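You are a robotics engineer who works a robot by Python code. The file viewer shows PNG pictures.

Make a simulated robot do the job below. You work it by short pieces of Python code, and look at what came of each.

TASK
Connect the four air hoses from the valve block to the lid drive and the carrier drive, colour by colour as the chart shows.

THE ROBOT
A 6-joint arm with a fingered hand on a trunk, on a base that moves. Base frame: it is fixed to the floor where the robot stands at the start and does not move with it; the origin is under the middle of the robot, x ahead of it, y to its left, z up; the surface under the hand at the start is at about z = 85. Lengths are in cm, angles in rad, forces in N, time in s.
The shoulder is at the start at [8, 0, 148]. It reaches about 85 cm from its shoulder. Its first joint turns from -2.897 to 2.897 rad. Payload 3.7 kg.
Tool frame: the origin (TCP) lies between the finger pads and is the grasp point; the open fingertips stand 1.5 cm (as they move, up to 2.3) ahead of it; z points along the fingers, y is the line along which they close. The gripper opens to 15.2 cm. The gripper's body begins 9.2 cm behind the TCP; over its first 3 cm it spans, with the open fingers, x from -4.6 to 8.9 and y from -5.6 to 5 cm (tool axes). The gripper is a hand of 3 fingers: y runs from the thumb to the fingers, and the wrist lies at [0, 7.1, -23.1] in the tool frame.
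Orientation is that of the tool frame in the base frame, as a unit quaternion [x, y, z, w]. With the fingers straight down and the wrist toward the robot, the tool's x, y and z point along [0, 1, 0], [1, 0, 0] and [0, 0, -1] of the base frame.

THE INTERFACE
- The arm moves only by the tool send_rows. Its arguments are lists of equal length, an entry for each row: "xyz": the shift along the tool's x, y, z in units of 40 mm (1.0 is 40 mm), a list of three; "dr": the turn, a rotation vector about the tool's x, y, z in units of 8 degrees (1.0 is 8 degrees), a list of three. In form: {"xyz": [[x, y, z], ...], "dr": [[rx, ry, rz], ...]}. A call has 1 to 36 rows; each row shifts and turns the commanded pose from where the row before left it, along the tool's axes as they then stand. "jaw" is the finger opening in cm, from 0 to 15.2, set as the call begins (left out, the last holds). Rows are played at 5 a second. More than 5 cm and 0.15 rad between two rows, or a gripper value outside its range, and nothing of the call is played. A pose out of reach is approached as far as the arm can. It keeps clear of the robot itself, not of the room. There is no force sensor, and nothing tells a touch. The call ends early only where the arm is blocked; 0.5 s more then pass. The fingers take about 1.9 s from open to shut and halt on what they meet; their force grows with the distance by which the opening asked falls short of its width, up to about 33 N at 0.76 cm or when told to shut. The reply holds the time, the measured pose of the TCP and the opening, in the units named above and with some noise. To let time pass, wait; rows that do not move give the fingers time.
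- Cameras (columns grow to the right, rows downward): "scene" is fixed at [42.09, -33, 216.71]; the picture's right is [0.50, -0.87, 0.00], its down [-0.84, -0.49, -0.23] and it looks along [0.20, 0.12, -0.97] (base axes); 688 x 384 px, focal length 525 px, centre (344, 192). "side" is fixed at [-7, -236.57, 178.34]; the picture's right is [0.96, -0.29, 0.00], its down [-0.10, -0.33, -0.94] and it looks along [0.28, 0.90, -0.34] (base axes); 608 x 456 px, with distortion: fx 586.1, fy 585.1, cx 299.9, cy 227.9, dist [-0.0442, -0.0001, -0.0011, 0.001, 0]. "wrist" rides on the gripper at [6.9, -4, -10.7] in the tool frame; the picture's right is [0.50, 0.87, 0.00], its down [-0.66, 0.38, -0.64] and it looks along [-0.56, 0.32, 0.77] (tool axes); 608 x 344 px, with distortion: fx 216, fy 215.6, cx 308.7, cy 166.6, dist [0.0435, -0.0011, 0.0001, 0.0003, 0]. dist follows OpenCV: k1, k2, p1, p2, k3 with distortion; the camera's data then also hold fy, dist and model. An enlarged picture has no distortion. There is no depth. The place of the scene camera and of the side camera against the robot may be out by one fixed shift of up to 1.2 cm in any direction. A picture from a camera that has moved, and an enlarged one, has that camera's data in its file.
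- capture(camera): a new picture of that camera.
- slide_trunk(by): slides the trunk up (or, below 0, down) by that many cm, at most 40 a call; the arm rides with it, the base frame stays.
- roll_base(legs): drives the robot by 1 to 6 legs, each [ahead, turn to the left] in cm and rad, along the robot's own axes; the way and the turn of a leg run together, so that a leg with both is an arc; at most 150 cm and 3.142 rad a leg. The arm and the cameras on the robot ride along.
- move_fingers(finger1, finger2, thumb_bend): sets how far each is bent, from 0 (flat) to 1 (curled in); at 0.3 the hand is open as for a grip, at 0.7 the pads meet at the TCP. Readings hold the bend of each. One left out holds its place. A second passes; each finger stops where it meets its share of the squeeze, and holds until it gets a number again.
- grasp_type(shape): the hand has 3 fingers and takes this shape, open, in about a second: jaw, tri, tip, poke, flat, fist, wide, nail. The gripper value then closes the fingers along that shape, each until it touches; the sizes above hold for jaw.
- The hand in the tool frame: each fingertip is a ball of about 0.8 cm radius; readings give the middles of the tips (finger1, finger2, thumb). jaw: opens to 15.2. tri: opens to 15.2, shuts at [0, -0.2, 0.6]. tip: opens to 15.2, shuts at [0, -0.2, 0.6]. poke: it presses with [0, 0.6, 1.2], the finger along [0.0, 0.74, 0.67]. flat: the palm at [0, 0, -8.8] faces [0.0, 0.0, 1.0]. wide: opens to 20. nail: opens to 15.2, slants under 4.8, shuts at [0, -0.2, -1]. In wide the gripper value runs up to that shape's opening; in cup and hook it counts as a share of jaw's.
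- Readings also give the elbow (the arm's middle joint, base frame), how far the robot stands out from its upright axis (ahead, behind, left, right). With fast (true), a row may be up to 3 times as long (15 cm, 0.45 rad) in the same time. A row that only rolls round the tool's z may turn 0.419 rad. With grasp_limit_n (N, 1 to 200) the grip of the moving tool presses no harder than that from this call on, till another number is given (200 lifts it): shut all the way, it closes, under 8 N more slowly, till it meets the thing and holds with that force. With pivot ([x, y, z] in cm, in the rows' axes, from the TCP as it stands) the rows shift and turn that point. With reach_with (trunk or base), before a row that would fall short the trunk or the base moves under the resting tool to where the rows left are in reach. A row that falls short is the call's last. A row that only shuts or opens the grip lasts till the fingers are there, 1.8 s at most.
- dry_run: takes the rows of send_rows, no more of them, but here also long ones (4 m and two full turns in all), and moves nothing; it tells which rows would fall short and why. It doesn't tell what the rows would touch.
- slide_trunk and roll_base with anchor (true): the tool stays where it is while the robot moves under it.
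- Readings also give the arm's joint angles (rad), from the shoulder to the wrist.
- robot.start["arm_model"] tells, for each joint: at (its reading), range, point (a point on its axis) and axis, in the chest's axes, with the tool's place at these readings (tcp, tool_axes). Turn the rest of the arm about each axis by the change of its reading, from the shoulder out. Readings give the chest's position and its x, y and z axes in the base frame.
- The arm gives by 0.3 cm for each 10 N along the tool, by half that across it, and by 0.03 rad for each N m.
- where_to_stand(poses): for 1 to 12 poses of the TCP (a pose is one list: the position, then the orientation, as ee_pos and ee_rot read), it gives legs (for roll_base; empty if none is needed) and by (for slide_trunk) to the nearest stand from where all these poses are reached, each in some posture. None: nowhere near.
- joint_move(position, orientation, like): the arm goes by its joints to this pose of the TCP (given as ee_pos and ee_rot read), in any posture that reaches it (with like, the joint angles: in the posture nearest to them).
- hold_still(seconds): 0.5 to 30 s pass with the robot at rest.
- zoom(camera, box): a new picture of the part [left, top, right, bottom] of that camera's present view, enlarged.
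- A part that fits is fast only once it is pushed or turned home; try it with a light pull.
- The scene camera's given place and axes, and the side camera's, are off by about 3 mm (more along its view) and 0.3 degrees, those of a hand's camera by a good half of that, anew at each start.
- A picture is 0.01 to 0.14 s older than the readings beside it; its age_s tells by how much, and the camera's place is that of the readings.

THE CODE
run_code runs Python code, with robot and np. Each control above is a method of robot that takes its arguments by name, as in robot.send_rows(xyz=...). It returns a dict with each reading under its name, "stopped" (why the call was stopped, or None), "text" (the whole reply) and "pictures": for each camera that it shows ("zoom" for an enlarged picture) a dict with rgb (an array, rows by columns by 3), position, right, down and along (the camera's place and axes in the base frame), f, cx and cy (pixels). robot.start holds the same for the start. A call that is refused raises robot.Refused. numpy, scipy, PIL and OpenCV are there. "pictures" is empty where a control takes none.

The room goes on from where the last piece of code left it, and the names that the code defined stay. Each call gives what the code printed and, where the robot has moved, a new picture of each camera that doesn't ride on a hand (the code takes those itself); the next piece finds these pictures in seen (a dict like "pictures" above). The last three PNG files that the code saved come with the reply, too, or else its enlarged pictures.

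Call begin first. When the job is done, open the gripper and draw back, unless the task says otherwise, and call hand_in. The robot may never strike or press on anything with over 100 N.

Request:
begin()

```text
The code runs in /workdir/runs/start0.
t: 0.0
ee_pos: [27.9, 41.44, 98.77]
ee_rot: [0.707, 0.707, 0.0, 0.0]
opening: 15.2
shape: jaw
bend: [0.3, 0.3, 0.3]
fingertips: [[7.35, 4.17, 0.57], [-7.31, 4.17, 0.67], [0.01, -8.46, 0.63]]
joint angles: [-0.995, 0.637, 0.0, 1.035, 0.639, -2.011, 1.173]
elbow: [20.72, 19.49, 122.67]
trunk travel left (down, up): [-84.0, 0.0]
robot x, y, heading: [0.01, -0.05, 0.001]
stands out: [40.9, 26.8, 51.1, 30.4]
chest position: [0.02, 0.11, 147.99]
chest axes: [[1.0, 0.0, 0.0], [0.0, 1.0, -0.0001], [0.0, 0.0001, 1.0]]
at 0 s; pictures: scene, side
```

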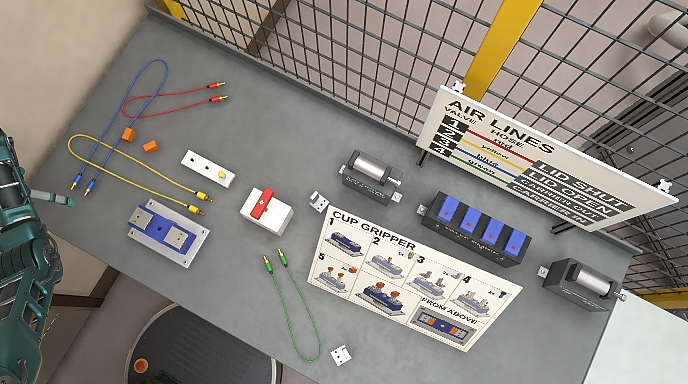

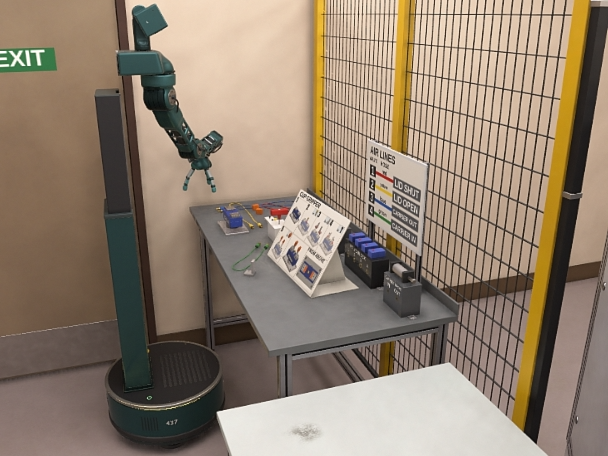

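```python
print(robot.start.keys())
print(robot.start['arm_model'])
from PIL import Image
def save(p,name,s=1):
    im=Image.fromarray(p['rgb'] if isinstance(p,dict) else p)
    if s!=1: im=im.resize((int(im.width*s),int(im.height*s)),Image.LANCZOS)
    im.save(name)
r=robot.zoom(camera='scene',box=[400,70,688,260]); save(r['pictures']['zoom'],'a.png')
print({k:v for k,v in r['pictures']['zoom'].items() if k!='rgb'}, r['pictures']['zoom']['rgb'].shape)
r=robot.zoom(camera='scene',box=[300,130,540,290]); save(r['pictures']['zoom'],'b.png')
r=robot.zoom(camera='side',box=[320,130,460,330]); save(r['pictures']['zoom'],'c.png')
```

```text
dict_keys(['stopped', 'text', 't', 'ee_pos', 'ee_rot', 'opening', 'shape', 'bend', 'fingertips', 'joint angles', 'elbow', 'trunk travel left (down, up)', 'robot x, y, heading', 'stands out', 'chest position', 'chest axes', 'pictures', 'arm_model'])
{'at': [-0.99466, 0.63687, 0.0, 1.03498, 0.63827, -2.0101, 1.17356], 'range': [[-2.86234, 2.86234], [-1.15192, 2.16421], [0.0, 0.0], [0.03491, 2.56563], [-2.86234, 2.86234], [-2.00713, 0.95993], [-3.00197, 3.00197]], 'point': [[8.0, -0.02, 9.83], [8.0, -0.02, 0.01], [11.32, 5.09, -8.23], [20.59, 19.36, -25.35], [25.32, 26.65, -27.99], [34.97, 41.49, -26.19], [30.47, 41.5, -31.56]], 'axis': [[0.0, 0.0001, -1.0], [0.8385, -0.5448, -0.0001], [0.0, 0.0, 0.0], [0.8385, -0.5448, -0.0001], [0.5421, 0.8343, 0.1009], [0.7062, -0.3871, -0.5928], [-0.6428, 0.0005, -0.7661]], 'slides': [False, False, False, False, False, False, False], 'tcp': [27.9, 41.5, -49.25], 'tool_axes': [[0.0006, 1.0, 0.0002], [1.0, -0.0006, 0.0], [0.0, 0.0002, -1.0]]}
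{'position': array([ 42.09, -33.  , 216.71]), 'right': array([ 0.5013, -0.8653,  0.    ]), 'down': array([-0.8411, -0.4874, -0.2345]), 'along': array([ 0.2029,  0.1175, -0.9721]), 'f': 1060.2, 'cx': -7.2, 'cy': 246.6, 'age_s': 0.127} (384, 688, 3)
at 0 s; pictures: a.png, b.png, c.png
```

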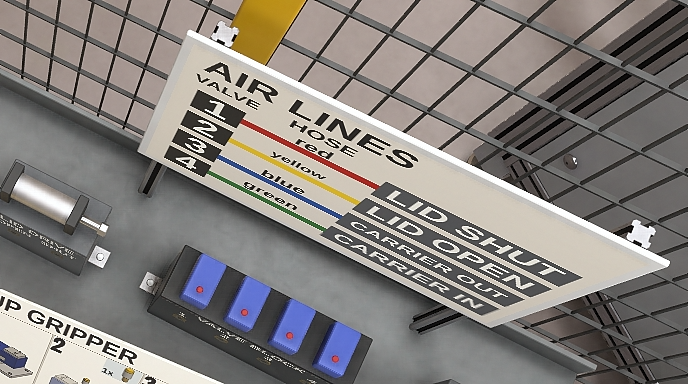

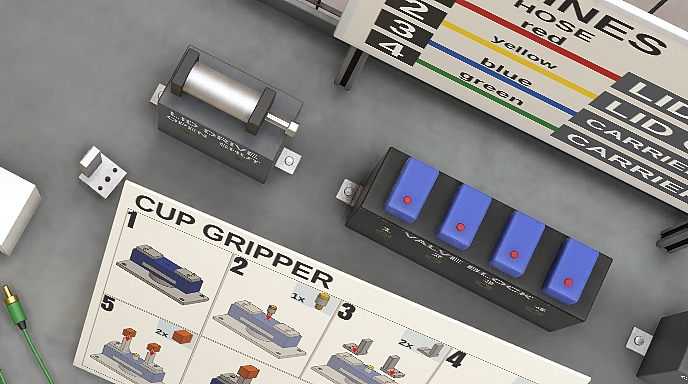

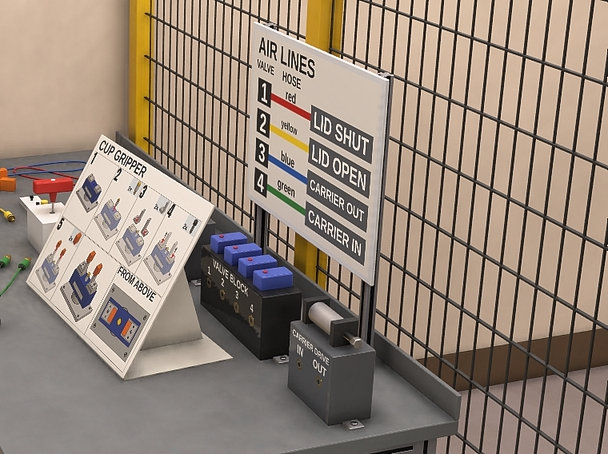

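```python
r=robot.zoom(camera='scene',box=[50,40,300,240]); save(r['pictures']['zoom'],'a.png',1.5)
r=robot.zoom(camera='side',box=[340,225,430,320]); save(r['pictures']['zoom'],'b.png',1.5)
r=robot.capture(camera='wrist'); save(r['pictures']['wrist'],'c.png',1.5)
print({k:v for k,v in r['pictures']['wrist'].items() if k!='rgb'})
```

```text
{'position': array([ 24.09,  48.47, 109.37]), 'right': array([0.8667, 0.4988, 0.    ]), 'down': array([ 0.3815, -0.663 ,  0.6442]), 'along': array([ 0.3213, -0.5584, -0.7648]), 'f': 216.0, 'cx': 308.7, 'cy': 166.6, 'fy': 215.6, 'dist': array([ 0.0435, -0.0011,  0.0001,  0.0003,  0.    ]), 'model': 'radial', 'age_s': 0.112}
at 0 s; pictures: a.png, b.png, c.png
```

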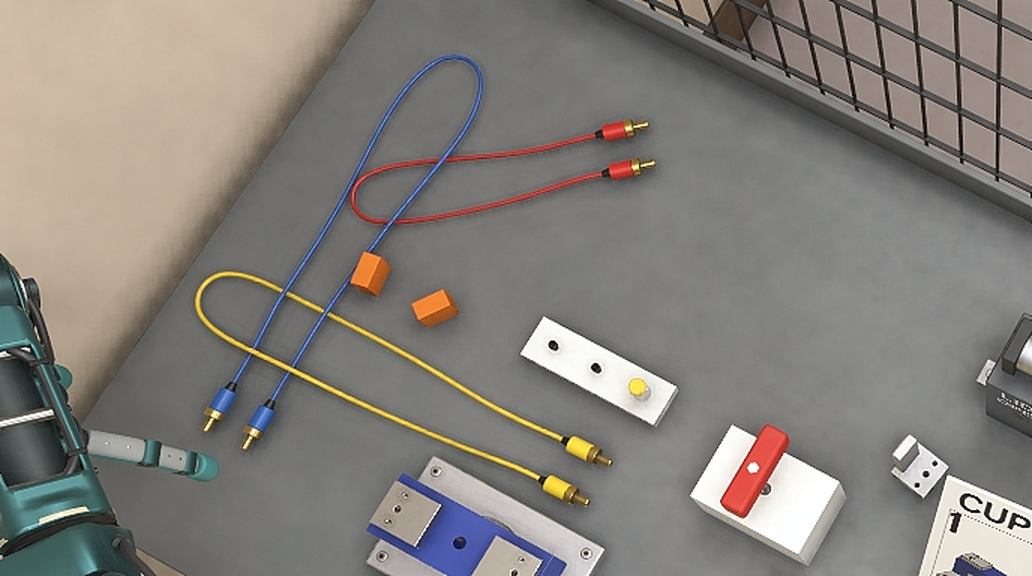

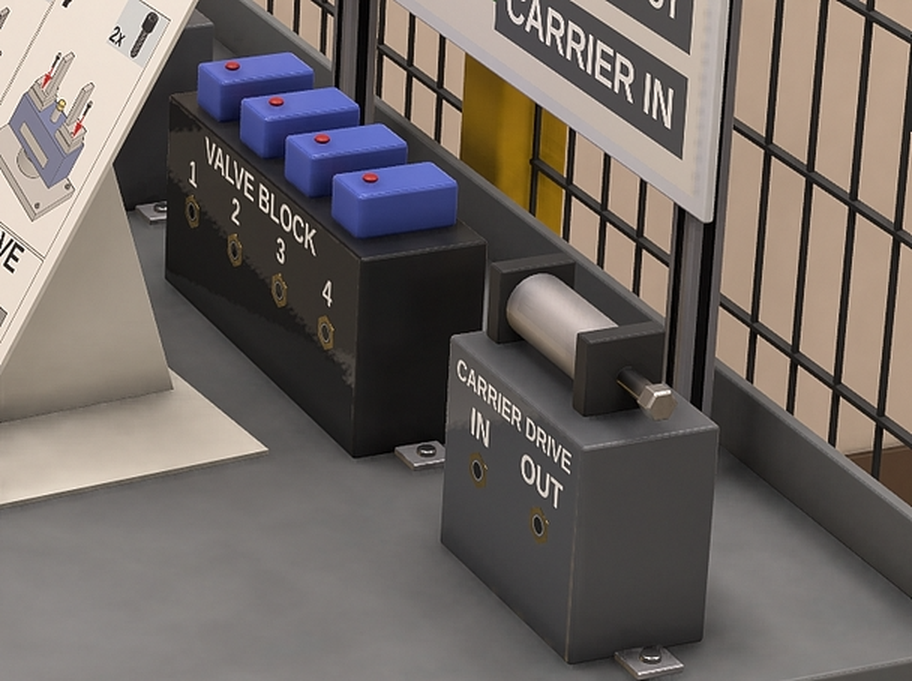

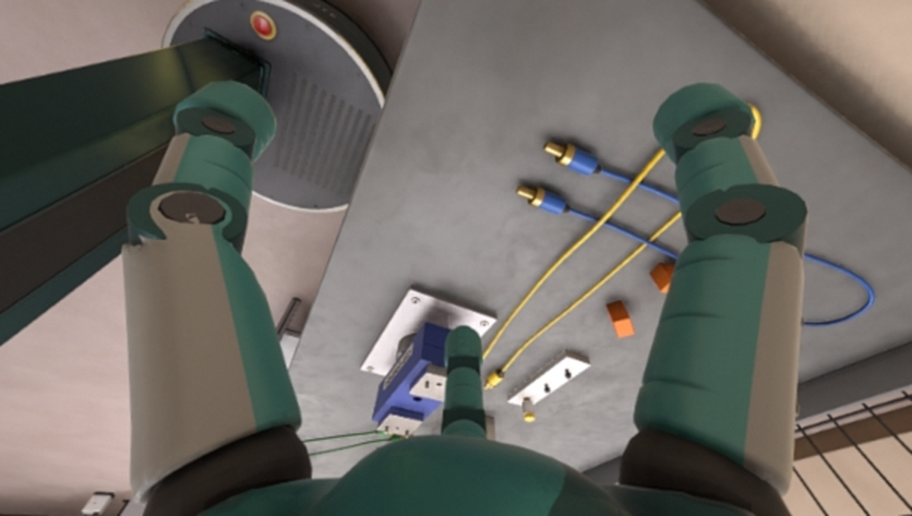

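```python
import cv2
from scipy.spatial.transform import Rotation as Rot
np.set_printoptions(precision=2,suppress=True,linewidth=150)
def ray(p,u,v):
    f=p['f']; fy=p.get('fy',f)
    if 'dist' in p and p['dist'] is not None:
        K=np.array([[f,0,p['cx']],[0,fy,p['cy']],[0,0,1.]])
        x,y=cv2.undistortPoints(np.array([[[u,v]]],float),K,np.array(p['dist'],float))[0,0]
    else: x,y=(u-p['cx'])/f,(v-p['cy'])/fy
    d=np.array(p['along'])+x*np.array(p['right'])+y*np.array(p['down'])
    return np.array(p['position'],float),d/np.linalg.norm(d)
def onz(p,u,v,z=85):
    o,d=ray(p,u,v); return o+d*(z-o[2])/d[2]
def onx(p,u,v,x):
    o,d=ray(p,u,v); return o+d*(x-o[0])/d[0]
def proj(p,P):
    P=np.atleast_2d(P)-np.array(p['position'])
    x=P@p['right'];y=P@p['down'];z=P@p['along']
    x=x/z;y=y/z
    if 'dist' in p and p['dist'] is not None:
        k1,k2,p1,p2,k3=p['dist'];r2=x*x+y*y;k=1+k1*r2+k2*r2*r2
        x,y=x*k+2*p1*x*y+p2*(r2+2*x*x), y*k+p1*(r2+2*y*y)+2*p2*x*y
    return np.squeeze(np.stack([p['cx']+p['f']*x,p['cy']+p.get('fy',p['f'])*y],1))
def tri(*obs):
    A=np.zeros((3,3));b=np.zeros(3);rs=[]
    for p,u,v in obs:
        o,d=ray(p,u,v);M=np.eye(3)-np.outer(d,d);A+=M;b+=M@o;rs.append((o,M))
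    X=np.linalg.solve(A,b)
    return X,[round(float(np.linalg.norm(M@(X-o))),2) for o,M in rs]
S0=robot.start['pictures']['scene'];D0=robot.start['pictures']['side']
for n,(u,v) in dict(tablecornerfar=(150,10),tablefront1=(42,222),tablefront2=(300,378),tabback=(640,255),blue1=(76,182),blue2=(89,187),yel1=(204,197),yel2=(196,210),red1=(214,85),red2=(216,99),gr1=(268,263),gr2=(283,257),grloop=(310,361),cardBL=(307,282),cardBR=(467,352),brk1=(340,355),brk2=(319,202),vtab=(422,210),ctab=(543,271),ltab=(397,197)).items():
    print(n,onz(S0,u,v,85.5))
print('card TL',tri((S0,330,206),(D0,301,189)))
print('card TR',tri((S0,523,288),(D0,349,220)))
print('card BR',tri((S0,467,352),(D0,311,297)))
print('card BL',tri((S0,307,282),(D0,267,254)))
print('chart TL',tri((S0,441,85),(D0,367,139)))
print('chart TR',tri((S0,680,198),(D0,428,163)))
zs=robot.zoom(camera='scene',box=[400,170,640,320])['pictures']['zoom']; save(zs,'a.png',1.5)
zd=robot.zoom(camera='side',box=[340,225,430,320])['pictures']['zoom']; save(zd,'b.png',1.5)
zd2=robot.zoom(camera='side',box=[200,180,360,310])['pictures']['zoom']; save(zd2,'c.png',1.5)
```

```text
tablecornerfar [87.65 56.35 85.5 ]
tablefront1 [24.28 45.25 85.5 ]
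tablefront2 [ 25.01 -30.85  85.5 ]
tabback [ 92.56 -89.31  85.5 ]
blue1 [37.05 44.13 85.5 ]
blue2 [37.66 40.43 85.5 ]
yel1 [50.32 13.3  85.5 ]
yel2 [46.46 13.17 85.5 ]
red1 [77.61 28.23 85.5 ]
red2 [74.48 25.52 85.5 ]
gr1 [44.24 -9.88 85.5 ]
gr2 [ 47.38 -12.33  85.5 ]
grloop [ 29.5  -30.93  85.5 ]
cardBL [ 45.1 -20.7  85.5]
cardBR [ 50.12 -62.42  85.5 ]
brk1 [ 34.27 -36.43  85.5 ]
brk2 [ 63.99 -12.92  85.5 ]
vtab [ 75.37 -36.73  85.5 ]
ctab [ 76.79 -70.01  85.5 ]
ltab [ 75.15 -29.57  85.5 ]
card TL (array([ 59.97, -19.44, 112.57]), [0.1, 0.1])
card TR (array([ 64.65, -60.4 , 112.49]), [0.03, 0.03])
card BR (array([ 50.28, -62.34,  86.15]), [0.2, 0.2])
card BL (array([ 45.1 , -20.8 ,  86.57]), [0.02, 0.02])
chart TL (array([ 84.36, -27.86, 133.12]), [0.01, 0.01])
chart TR (array([ 86.73, -71.2 , 133.15]), [0.51, 0.51])
at 0 s; pictures: a.png, b.png, c.png
```

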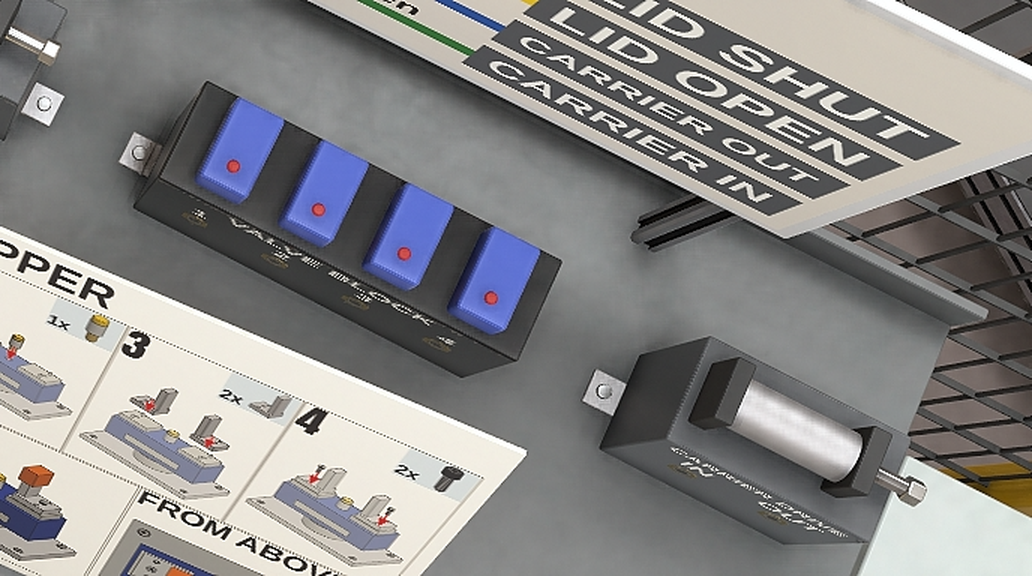

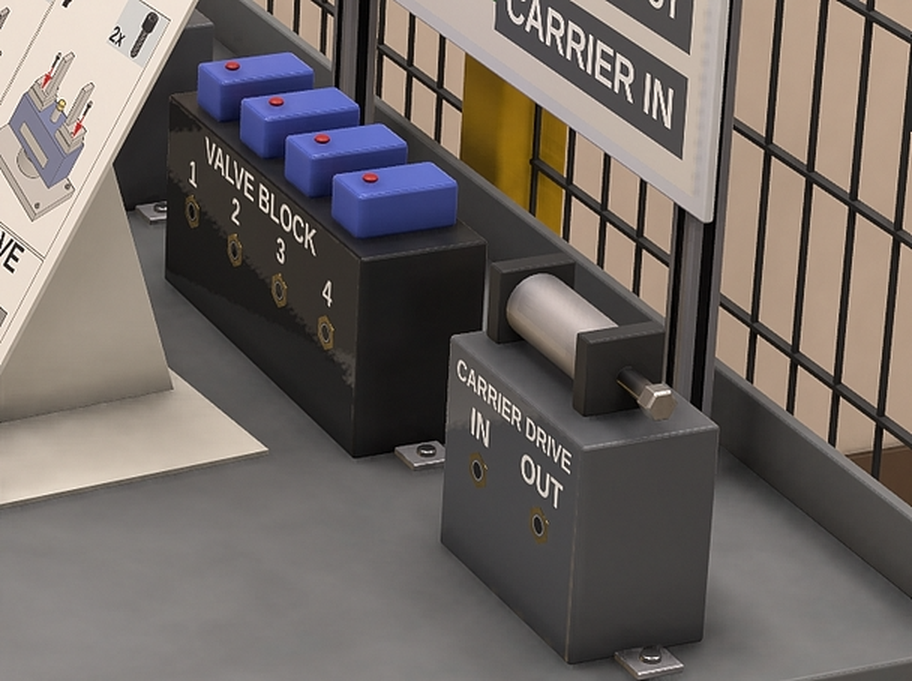

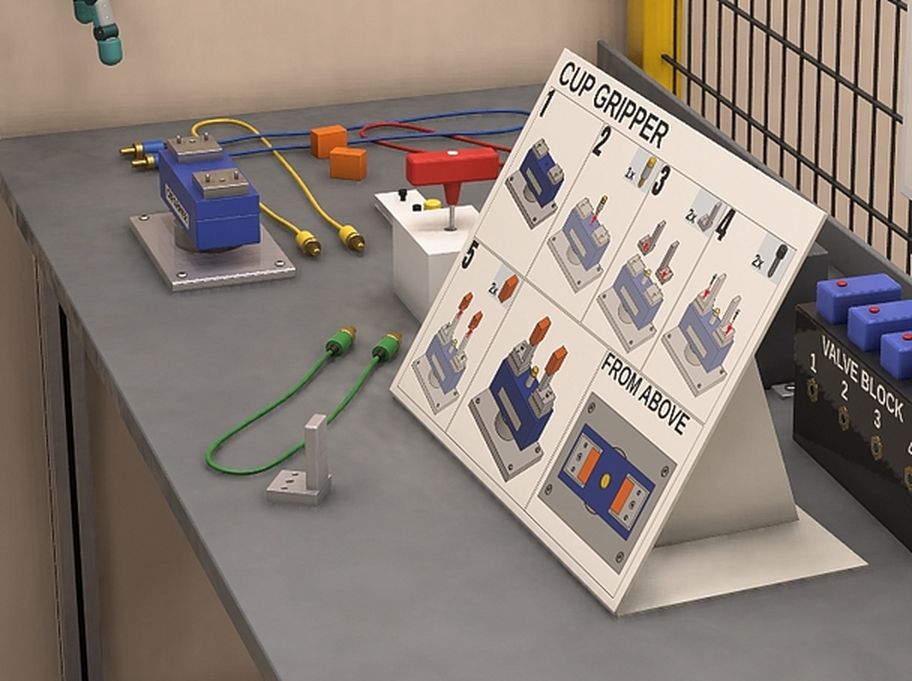

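```python
def q(p,u,v,s=1.5): return (p,(u+.5)/s-.5,(v+.5)/s-.5)
for n,a,b in [('V1',(194,221),(193,212)),('V2',(275,261),(235,249)),('V3',(356,302),(279,290)),('V4',(438,343),(326,332)),('CIN',(690,470),(478,469)),('COUT',(770,516),(539,524)),
 ('vb top front R',(516,360),(360,257)),('vb bot front R',(462,377),(355,457)),('vb top back R',(561,261),(487,240)),('vb top front L',(160,178),(169,94)),('vb bot front L',(134,206),(165,278)),
 ('but1',(233,166),(232,66)),('but4',(490,297),(370,178)),('cd top front L',(669,441),(452,335)),('cd bot front L',(600,447),(442,541)),('cd top front R',(866,541),(584,447)),('screw',(604,391),(0,0))]:
    print(n,tri(q(zs,*a),q(zd,*b)))
print('card base back R',onz(*q(zd2,867,566),85.3),'front R',onz(*q(zd2,617,613),85.3),'strut',onz(*q(zd2,797,520),85.3))
zl=robot.zoom(camera='scene',box=[300,135,420,225])['pictures']['zoom']; save(zl,'a.png',1.5)
```

```text
V1 (array([ 72.09, -41.64,  91.21]), [0.28, 0.28])
V2 (array([ 72.33, -47.21,  91.27]), [0.24, 0.24])
V3 (array([ 72.56, -52.77,  91.2 ]), [0.21, 0.21])
V4 (array([ 72.83, -58.33,  91.18]), [0.21, 0.21])
CIN (array([ 73.48, -75.08,  91.25]), [0.13, 0.13])
COUT (array([ 73.71, -80.65,  90.95]), [0.36, 0.36])
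vb top front R (array([ 72.94, -61.7 ,  96.66]), [0.24, 0.24])
vb bot front R (array([ 73.06, -61.78,  85.71]), [0.3, 0.3])
vb top back R (array([ 79.79, -61.53,  96.6 ]), [0.35, 0.35])
vb top front L (array([ 71.97, -38.22,  96.84]), [0.19, 0.19])
vb bot front L (array([ 72.13, -38.08,  85.86]), [0.15, 0.15])
but1 (array([ 74.19, -41.53,  99.4 ]), [0.23, 0.23])
but4 (array([ 74.87, -58.18,  99.27]), [0.27, 0.27])
cd top front L (array([ 73.26, -71.59,  96.62]), [0.33, 0.33])
cd bot front L (array([ 73.46, -71.41,  85.64]), [0.27, 0.27])
cd top front R (array([ 73.89, -84.05,  96.38]), [0.4, 0.4])
screw (array([ 61.98, -60.08, 113.23]), [7.26, 7.26])
card base back R [ 69.73 -59.02  85.3 ] front R [ 50.9  -60.79  85.3 ] strut [ 67.81 -50.56  85.3 ]
at 0 s; pictures: a.png
```

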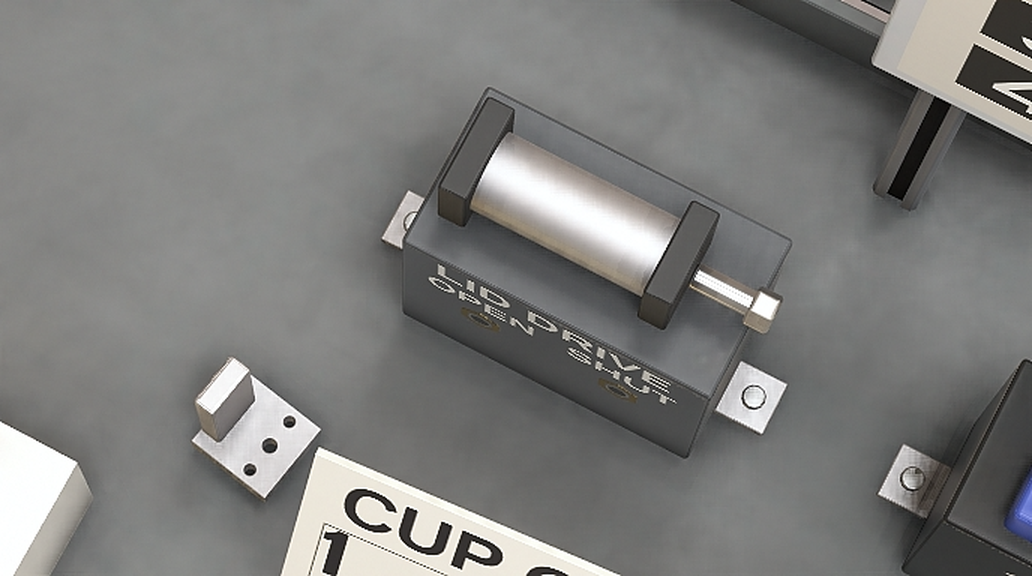

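```python
z1=robot.zoom(camera='side',box=[150,105,260,205])['pictures']['zoom']
r=robot.send_rows(xyz=[[0,0,0]],dr=[[0,0,0]],jaw=1.6)
print(r['text']); print(r['pictures'].keys())
z2=robot.zoom(camera='side',box=[150,105,260,205])['pictures']['zoom']
save(np.hstack([z1['rgb'],z2['rgb']]),'a.png',1.2)
r=robot.capture(camera='wrist'); save(r['pictures']['wrist'],'c.png',1.5)
save(robot.zoom(camera='scene',box=[160,170,240,230])['pictures']['zoom'],'b.png',1.5)
```

```text
t: 3.2
ee_pos: [27.9, 41.44, 98.76]
ee_rot: [0.707, 0.707, 0.0, 0.0]
opening: 1.49
shape: jaw
bend: [0.67, 0.67, 0.66]
fingertips: [[1.24, 0.68, 0.63], [-1.29, 0.67, 0.6], [-0.02, -1.52, 0.63]]
joint angles: [-0.995, 0.637, 0.0, 1.035, 0.639, -2.011, 1.173]
elbow: [20.72, 19.49, 122.67]
joints allow a turn about the tool's z of: [1.745, 0.0]
trunk travel left (down, up): [-84.0, 0.0]
robot x, y, heading: [0.01, -0.05, 0.001]
stands out: [40.9, 26.8, 51.1, 30.4]
chest position: [0.02, 0.11, 147.99]
chest axes: [[1.0, 0.0, 0.0], [0.0, 1.0, -0.0001], [0.0, 0.0001, 1.0]]
dict_keys([])
at 3 s; pictures: scene, side, a.png, c.png, b.png
```

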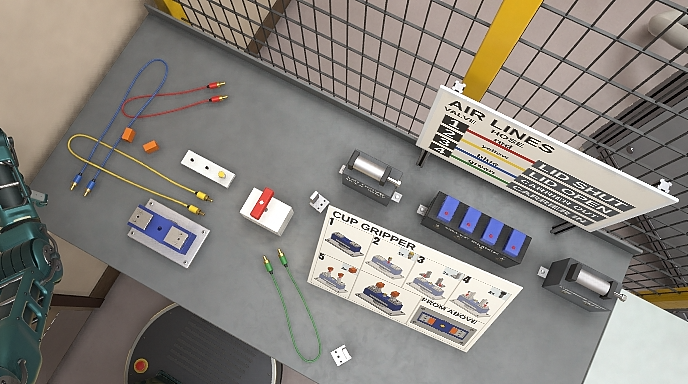

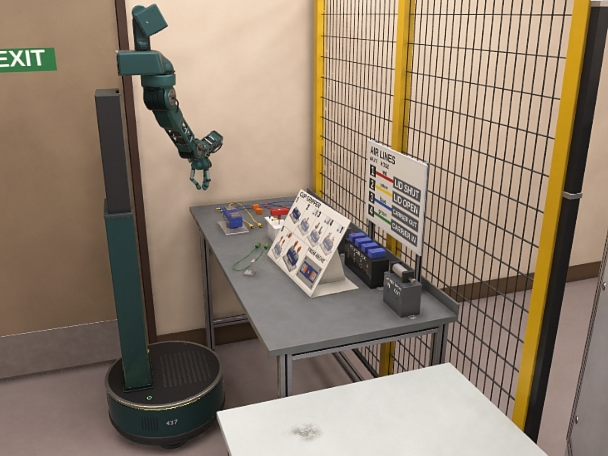

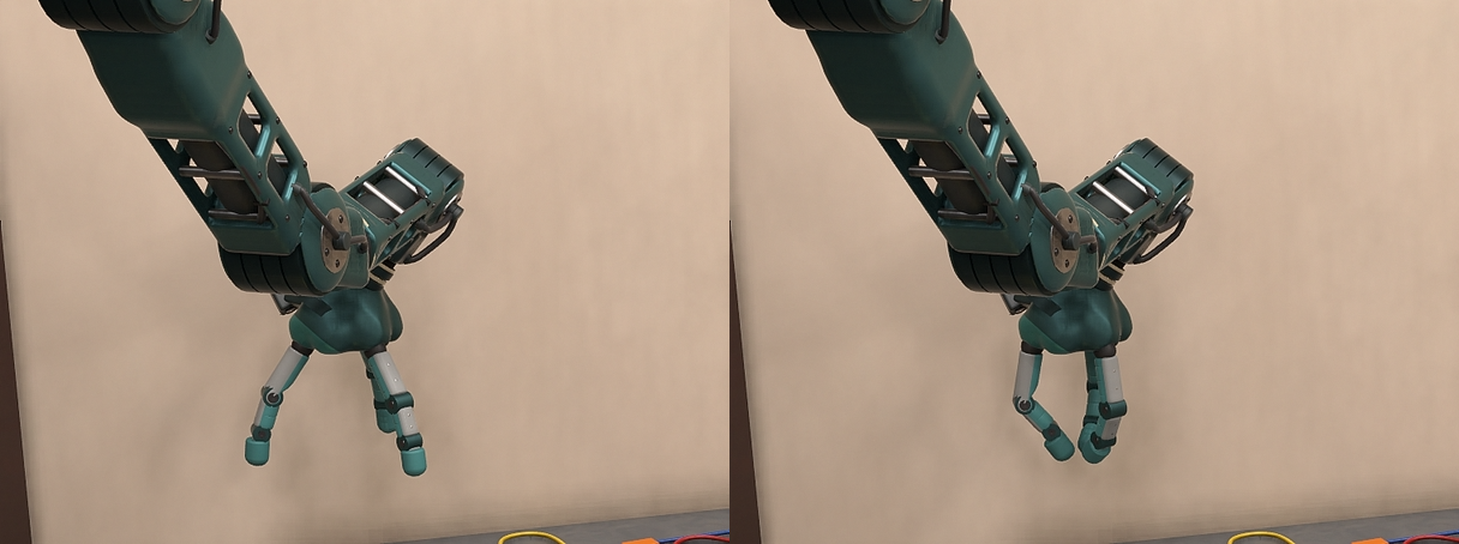

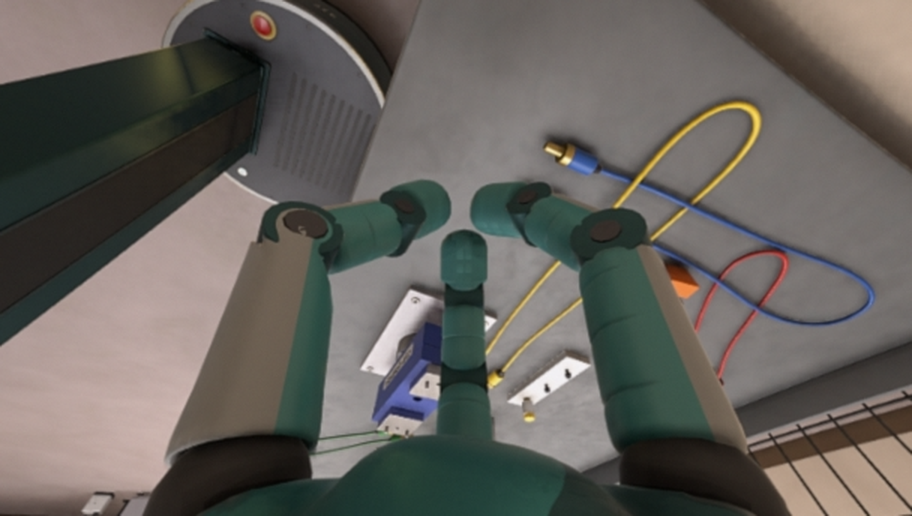

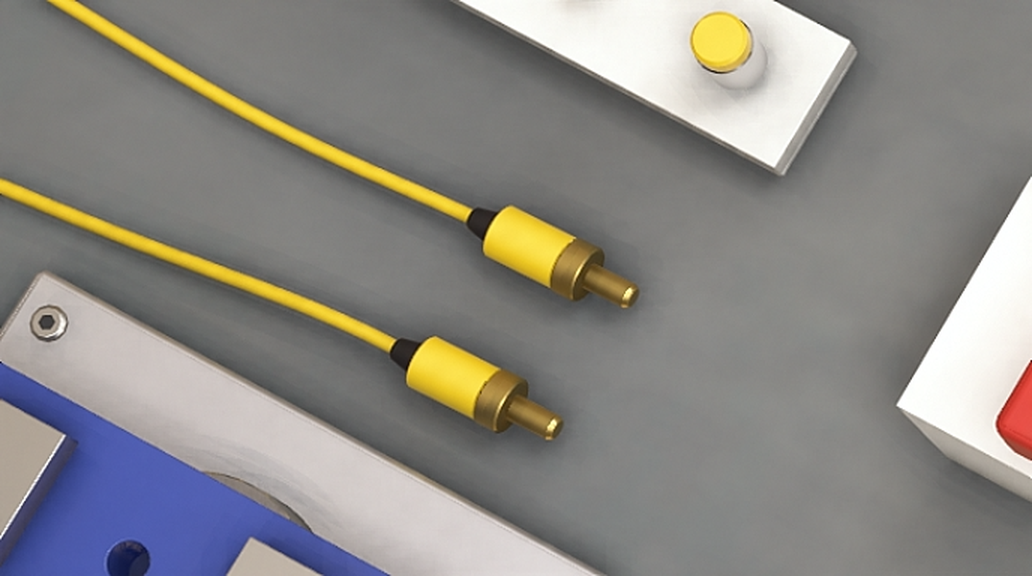

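```python
zp=robot.zoom(camera='scene',box=[160,170,240,230])['pictures']['zoom']
P=lambda u,v:onz(*q(zp,u,v),86.4)
pts=dict(boot0=(470,217),body0=(490,229),body1=(559,263),collar1=(585,277),tip=(634,298),sideA=(510,205),sideB=(484,253),stA=(607,268),stB=(596,292),hoA=(300,133),hoB=(294,146))
W={k:P(*v) for k,v in pts.items()}
for k in W: print(k,W[k],np.linalg.norm(W[k]-W['tip']).round(2))
print('dia',np.linalg.norm(W['sideA']-W['sideB']),np.linalg.norm(W['stA']-W['stB']),np.linalg.norm(W['hoA']-W['hoB']))
# hose lengths
def plen(pp):
    X=np.array([onz(S0,u,v,85.8) for u,v in pp]);return np.linalg.norm(np.diff(X,axis=0),axis=1).sum()
print('green',plen([(270,271),(280,295),(288,322),(296,348),(304,359),(312,361),(318,352),(314,325),(300,293),(286,265)]))
print('yellow',plen([(197,194),(160,175),(120,153),(90,137),(78,134),(70,139),(69,147),(85,159),(125,180),(165,196),(190,207)]))
print('blue',plen([(80,173),(100,141),(125,100),(140,72),(152,61),(161,60),(167,67),(163,85),(140,113),(115,150),(93,180)]))
print('red',plen([(208,87),(185,92),(150,95),(132,98),(123,106),(126,115),(138,117),(170,110),(210,100)]))
AM=robot.start['arm_model']
def fk(qv,full=False):
    R=np.eye(3);t=np.zeros(3);pts=[]
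    for i in range(7):
        p=np.array(AM['point'][i]);a=np.array(AM['axis'][i])
        pts.append(R@p+t)
        if np.linalg.norm(a)<.5: continue
        Ri=Rot.from_rotvec(a/np.linalg.norm(a)*(qv[i]-AM['at'][i])).as_matrix()
        t=t+R@(p-Ri@p);R=R@Ri
    T=R@np.array(AM['tcp'])+t;Rt=R@np.array(AM['tool_axes']).T
    return (T,Rt,pts) if full else (T,Rt)
print(fk([0]*7,True))
```

```text
boot0 [50.1  15.57 86.4 ] 5.01
body0 [50.09 14.93 86.4 ] 4.37
body1 [50.24 12.82 86.4 ] 2.26
collar1 [50.27 12.01 86.4 ] 1.45
tip [50.44 10.57 86.4 ] 0.0
sideA [50.91 14.83 86.4 ] 4.28
sideB [49.47 14.7  86.4 ] 4.24
stA [50.76 11.65 86.4 ] 1.12
stB [50.07 11.54 86.4 ] 1.03
hoA [49.74 20.79 86.4 ] 10.24
hoB [49.37 20.73 86.4 ] 10.21
dia 1.4451207531712529 0.69990608122939 0.38246385835168933
green 49.67836572723854
yellow 77.65627600383115
blue 77.2411677609583
red 49.19748832288451
(array([ 17.41,  -0.01, -82.5 ]), array([[ 0.  ,  0.77,  0.64],
       [ 1.  , -0.  ,  0.  ],
       [ 0.  ,  0.64, -0.77]]), [array([ 8.  , -0.02,  9.83]), array([ 8.  , -0.02,  0.01]), array([  8.  ,  -0.02, -10.24]), array([ 11.5 ,  -0.02, -34.12]), array([  7.99,  -0.01, -42.5 ]), array([  8.  ,  -0.01, -60.29]), array([  8.  ,  -0.01, -67.3 ])])
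at 3 s; pictures: 018_zoom.png
```

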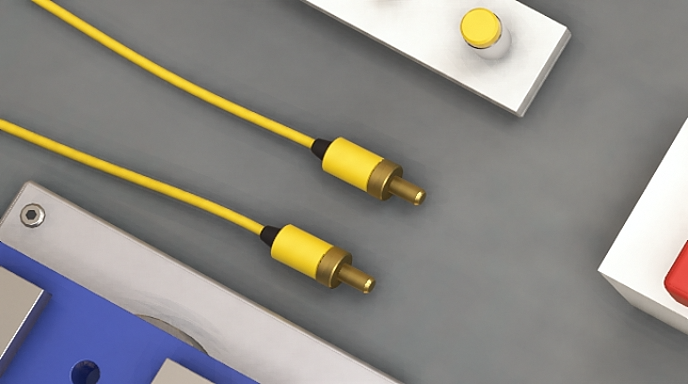

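```python
ims=[]
def hz():
    return robot.zoom(camera='side',box=[180,150,225,200])['pictures']['zoom']['rgb'][:,100:520]
robot.move_fingers(finger1=0.5,finger2=0.5)
for b in [0.0,0.15,0.5,0.6,0.7,0.8,0.9,1.0]:
    r=robot.move_fingers(thumb_bend=b); r=robot.hold_still(seconds=1)
    print(b,r['bend'],r['fingertips'],r['opening'])
    ims.append(hz())
save(np.vstack([np.hstack(ims[:4]),np.hstack(ims[4:])]),'a.png',0.9)
ims=[]
for s in ['tri','tip','nail']:
    r=robot.grasp_type(shape=s)
    for j in [3.0,0.0]:
        r=robot.send_rows(xyz=[[0,0,0]],dr=[[0,0,0]],jaw=j); r=robot.hold_still(seconds=.5)
        print(s,j,r['bend'],r['fingertips'],r['opening']); ims.append(hz())
for s in ['poke','jaw']:
    r=robot.grasp_type(shape=s);r=robot.hold_still(seconds=1);print(s,r['bend'],r['fingertips'],r['opening']); ims.append(hz())
save(np.vstack([np.hstack(ims[:4]),np.hstack(ims[4:])]),'b.png',0.9)
```

```text
0.0 [0.5, 0.5, 0.03] [[3.95, 2.32, 0.6], [-3.87, 2.29, 0.6], [0.11, -12.25, -1.93]] 13.76
0.15 [0.5, 0.5, 0.22] [[3.95, 2.32, 0.6], [-3.87, 2.29, 0.6], [0.01, -10.45, -0.52]] 11.99
0.5 [0.5, 0.5, 0.5] [[3.95, 2.32, 0.6], [-3.87, 2.29, 0.6], [-0.01, -4.64, 0.63]] 6.48
0.6 [0.5, 0.5, 0.6] [[3.95, 2.32, 0.6], [-3.87, 2.29, 0.6], [0.0, -2.73, 0.62]] 4.93
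0.7 [0.5, 0.5, 0.7] [[3.95, 2.32, 0.6], [-3.87, 2.29, 0.6], [0.02, -0.79, 0.6]] 3.6
0.8 [0.5, 0.5, 0.82] [[3.95, 2.32, 0.6], [-3.87, 2.29, 0.6], [-0.01, 1.19, -1.18]] 3.04
0.9 [0.5, 0.5, 0.95] [[3.95, 2.32, 0.6], [-3.87, 2.29, 0.6], [0.08, 2.23, -2.69]] 3.67
1.0 [0.5, 0.5, 1.0] [[3.95, 2.32, 0.6], [-3.87, 2.29, 0.6], [0.01, 3.04, -4.02]] 4.64
tri 3.0 [0.62, 0.62, 0.62] [[1.99, 1.25, 0.65], [-2.05, 1.24, 0.61], [-0.03, -2.3, 0.59]] 3.0
tri 0.0 [0.71, 0.71, 0.7] [[0.53, 0.32, 0.6], [-0.52, 0.31, 0.52], [-0.05, -0.59, 0.62]] 0.0
tip 3.0 [0.62, 0.62, 0.62] [[1.99, 1.05, 0.63], [-1.94, 1.12, 0.62], [0.01, -2.32, 0.61]] 2.99
tip 0.0 [0.71, 0.71, 0.7] [[0.47, 0.3, 0.6], [-0.55, 0.35, 0.66], [-0.01, -0.63, 0.58]] 0.0
nail 3.0 [0.68, 0.68, 0.54] [[1.97, 1.2, -1.04], [-2.01, 1.22, -1.0], [-0.05, -2.45, -0.98]] 3.12
nail 0.0 [0.76, 0.76, 0.89] [[0.39, 0.23, -0.92], [-0.43, 0.31, -0.91], [0.04, -0.6, -1.09]] 0.0
poke [0.78, 0.78, 0.9] [[1.63, 0.99, -3.26], [-1.68, 0.96, -3.41], [-0.01, 0.01, 0.64]] 0.0
jaw [0.3, 0.3, 0.3] [[7.31, 4.29, 0.59], [-7.27, 4.17, 0.55], [0.0, -8.39, 0.55]] 15.19
at 45 s; pictures: scene, side, a.png, b.png
```

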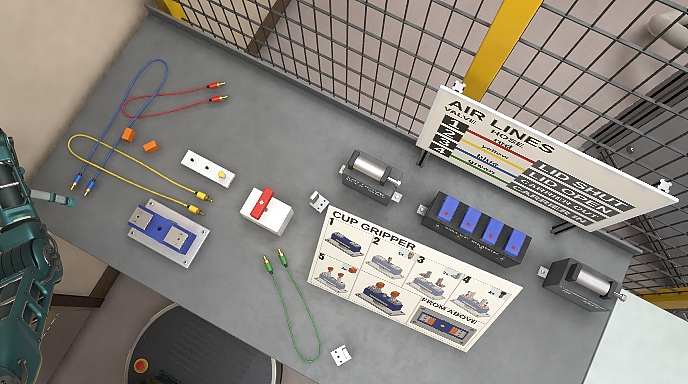

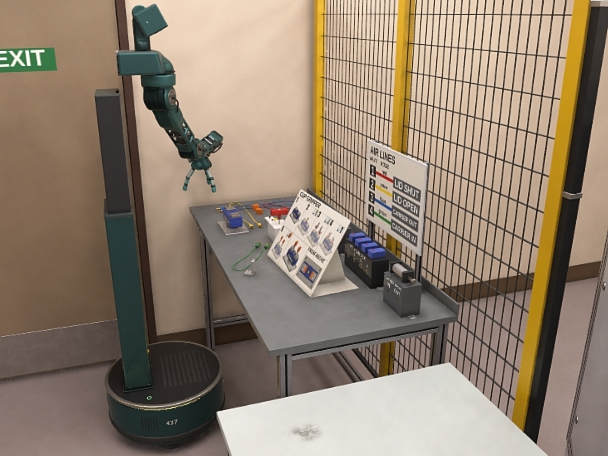

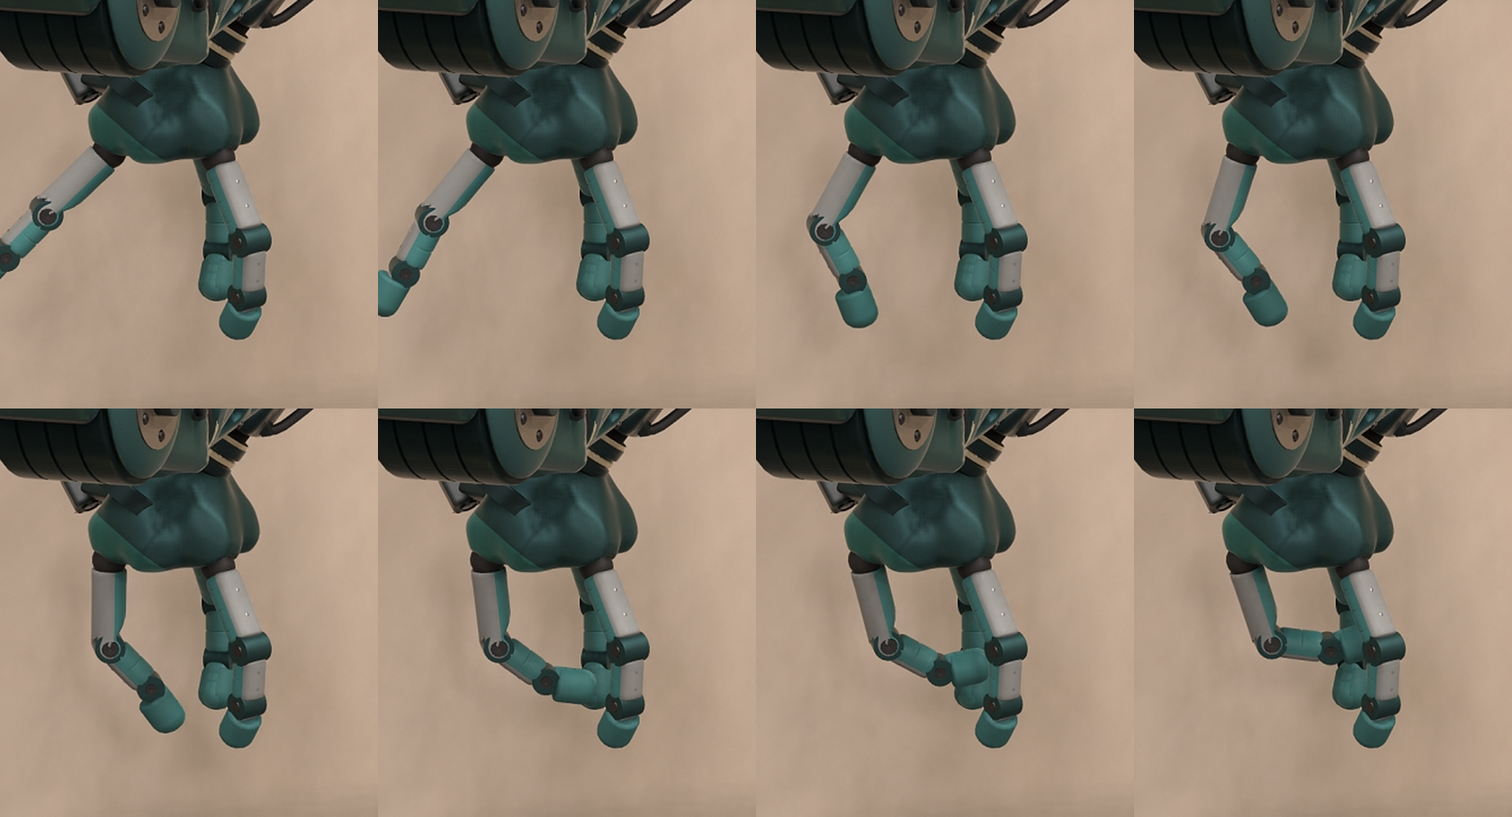

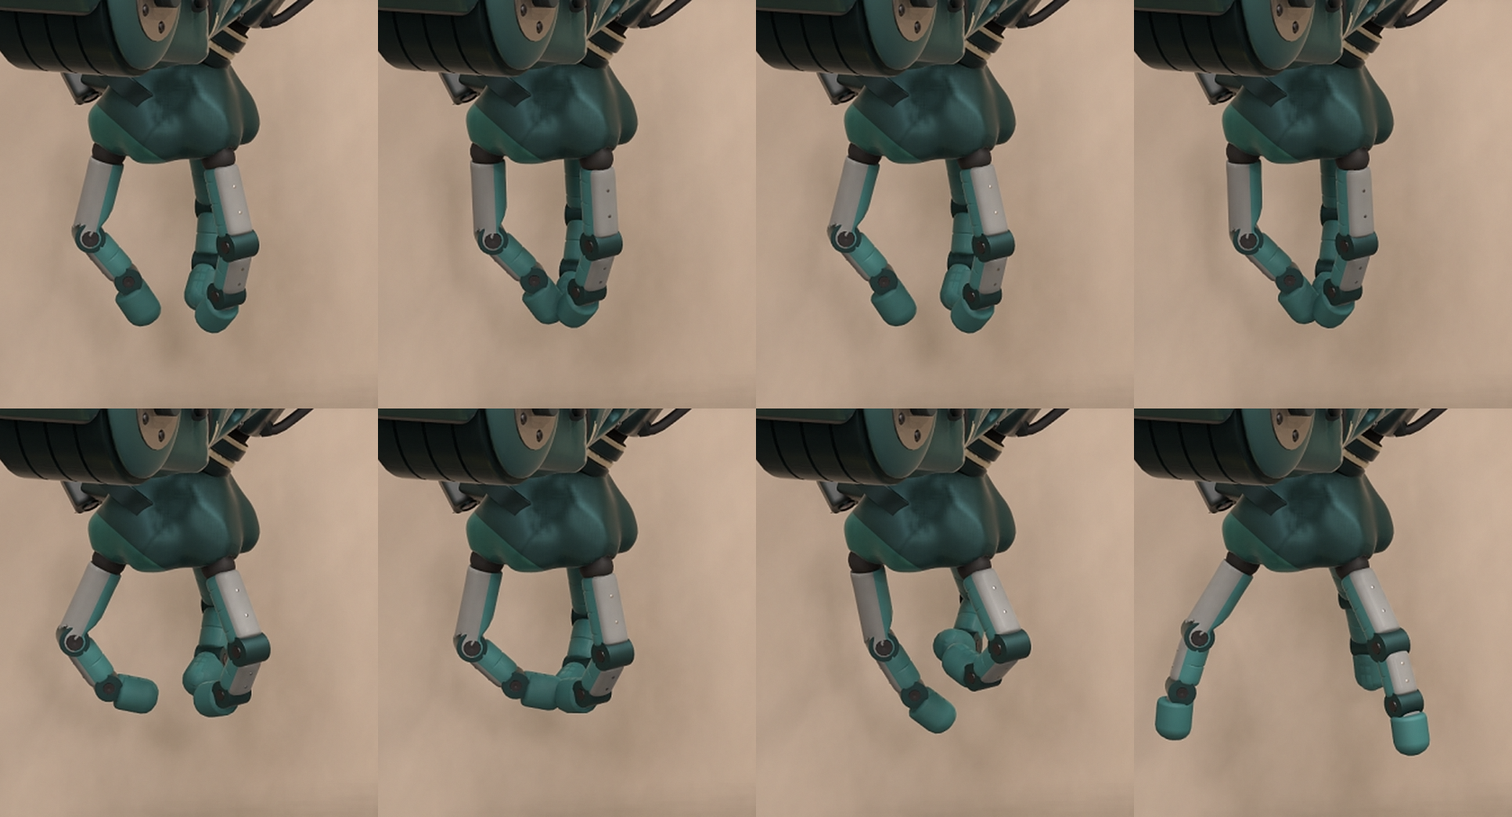

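```python
print('white corner',tri((S0,625,291),(D0,449,364)))
print('bench back right',tri((S0,638,256),(D0,458,315)))
for z in [72,75,80,85]:
    print(z,[onz(D0,u,v,z) for u,v in [(218,411),(449,364),(228,455),(552,455)]])
print('bench front right',onz(D0,270,351,85.5),'front left',onz(D0,190,208,85.5))
print('leg',onz(D0,284,356,83), 'base',onz(D0,108,385,25),onz(D0,224,378,25), 'far leg',onz(D0,212,348,0))
from scipy.optimize import least_squares
RNG=np.array(AM['range']);IDX=[0,1,3,4,5,6]
def st(r=None):
    global LAST
    if r is None: r=robot.hold_still(seconds=0.5)
    LAST=r; return r
def pose(r=None):
    r=r or LAST
    return np.array(r['ee_pos'],float),Rot.from_quat(r['ee_rot']).as_matrix()
def chest(r=None):
    r=r or LAST
    return np.array(r['chest position'],float),np.array(r['chest axes'],float).T
def mkchest(x,y,h,z): return np.array([x,y,z],float),Rot.from_euler('z',h).as_matrix()
def ik(P,R,ch,q0,bounded=True):
    c,C=ch;Pl=C.T@(P-c);Rl=C.T@R
    def f(x):
        qq=np.zeros(7);qq[IDX]=x;T,Rt=fk(qq)
        return np.r_[T-Pl,20*Rot.from_matrix(Rt@Rl.T).as_rotvec()]
    x0=np.clip(np.array(q0)[IDX],RNG[IDX,0]+1e-3,RNG[IDX,1]-1e-3)
    s=least_squares(f,x0,bounds=(RNG[IDX,0],RNG[IDX,1]),max_nfev=60)
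    qq=np.zeros(7);qq[IDX]=s.x
    return qq,np.linalg.norm(s.fun)
st();print(LAST['text'])
save(robot.zoom(camera='side',box=[60,0,360,456])['pictures']['zoom'],'a.png',2)
save(robot.zoom(camera='side',box=[90,220,330,456])['pictures']['zoom'],'b.png',1.5)
```

```text
white corner (array([ 86.69, -95.31,  72.28]), [0.17, 0.17])
bench back right (array([ 92.22, -88.93,  85.96]), [0.32, 0.32])
72 [array([ 11.3 , -96.85,  72.  ]), array([ 87.14, -94.9 ,  72.  ]), array([  10.7 , -115.53,   72.  ]), array([  90.61, -140.67,   72.  ])]
75 [array([  10.78, -100.8 ,   75.  ]), array([ 84.49, -98.9 ,  75.  ]), array([  10.2 , -118.95,   75.  ]), array([  87.85, -143.38,   75.  ])]
80 [array([   9.92, -107.37,   80.  ]), array([  80.06, -105.56,   80.  ]), array([   9.37, -124.64,   80.  ]), array([  83.26, -147.89,   80.  ])]
85 [array([   9.06, -113.93,   85.  ]), array([  75.63, -112.22,   85.  ]), array([   8.54, -130.33,   85.  ]), array([  78.67, -152.4 ,   85.  ])]
bench front right [ 28.39 -91.16  85.5 ] front left [22.87 53.24 85.5 ]
leg [ 32.65 -91.15  83.  ] base [-24.38  -3.19  25.  ] [ 25.98 -12.43  25.  ] far leg [30.06 55.42  0.  ]
t: 46.0
ee_pos: [27.9, 41.44, 98.76]
ee_rot: [0.707, 0.707, 0.0, 0.0]
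opening: 15.19
shape: jaw
bend: [0.3, 0.3, 0.3]
fingertips: [[7.31, 4.29, 0.59], [-7.27, 4.17, 0.55], [0.0, -8.39, 0.55]]
joint angles: [-0.995, 0.637, 0.0, 1.035, 0.639, -2.011, 1.173]
elbow: [20.72, 19.49, 122.67]
trunk travel left (down, up): [-84.0, 0.0]
robot x, y, heading: [0.01, -0.05, 0.001]
stands out: [40.9, 26.8, 51.1, 30.4]
chest position: [0.02, 0.11, 147.99]
chest axes: [[1.0, 0.0, 0.0], [0.0, 1.0, -0.0001], [0.0, 0.0001, 1.0]]
at 46 s; pictures: scene, side, a.png, b.png
```

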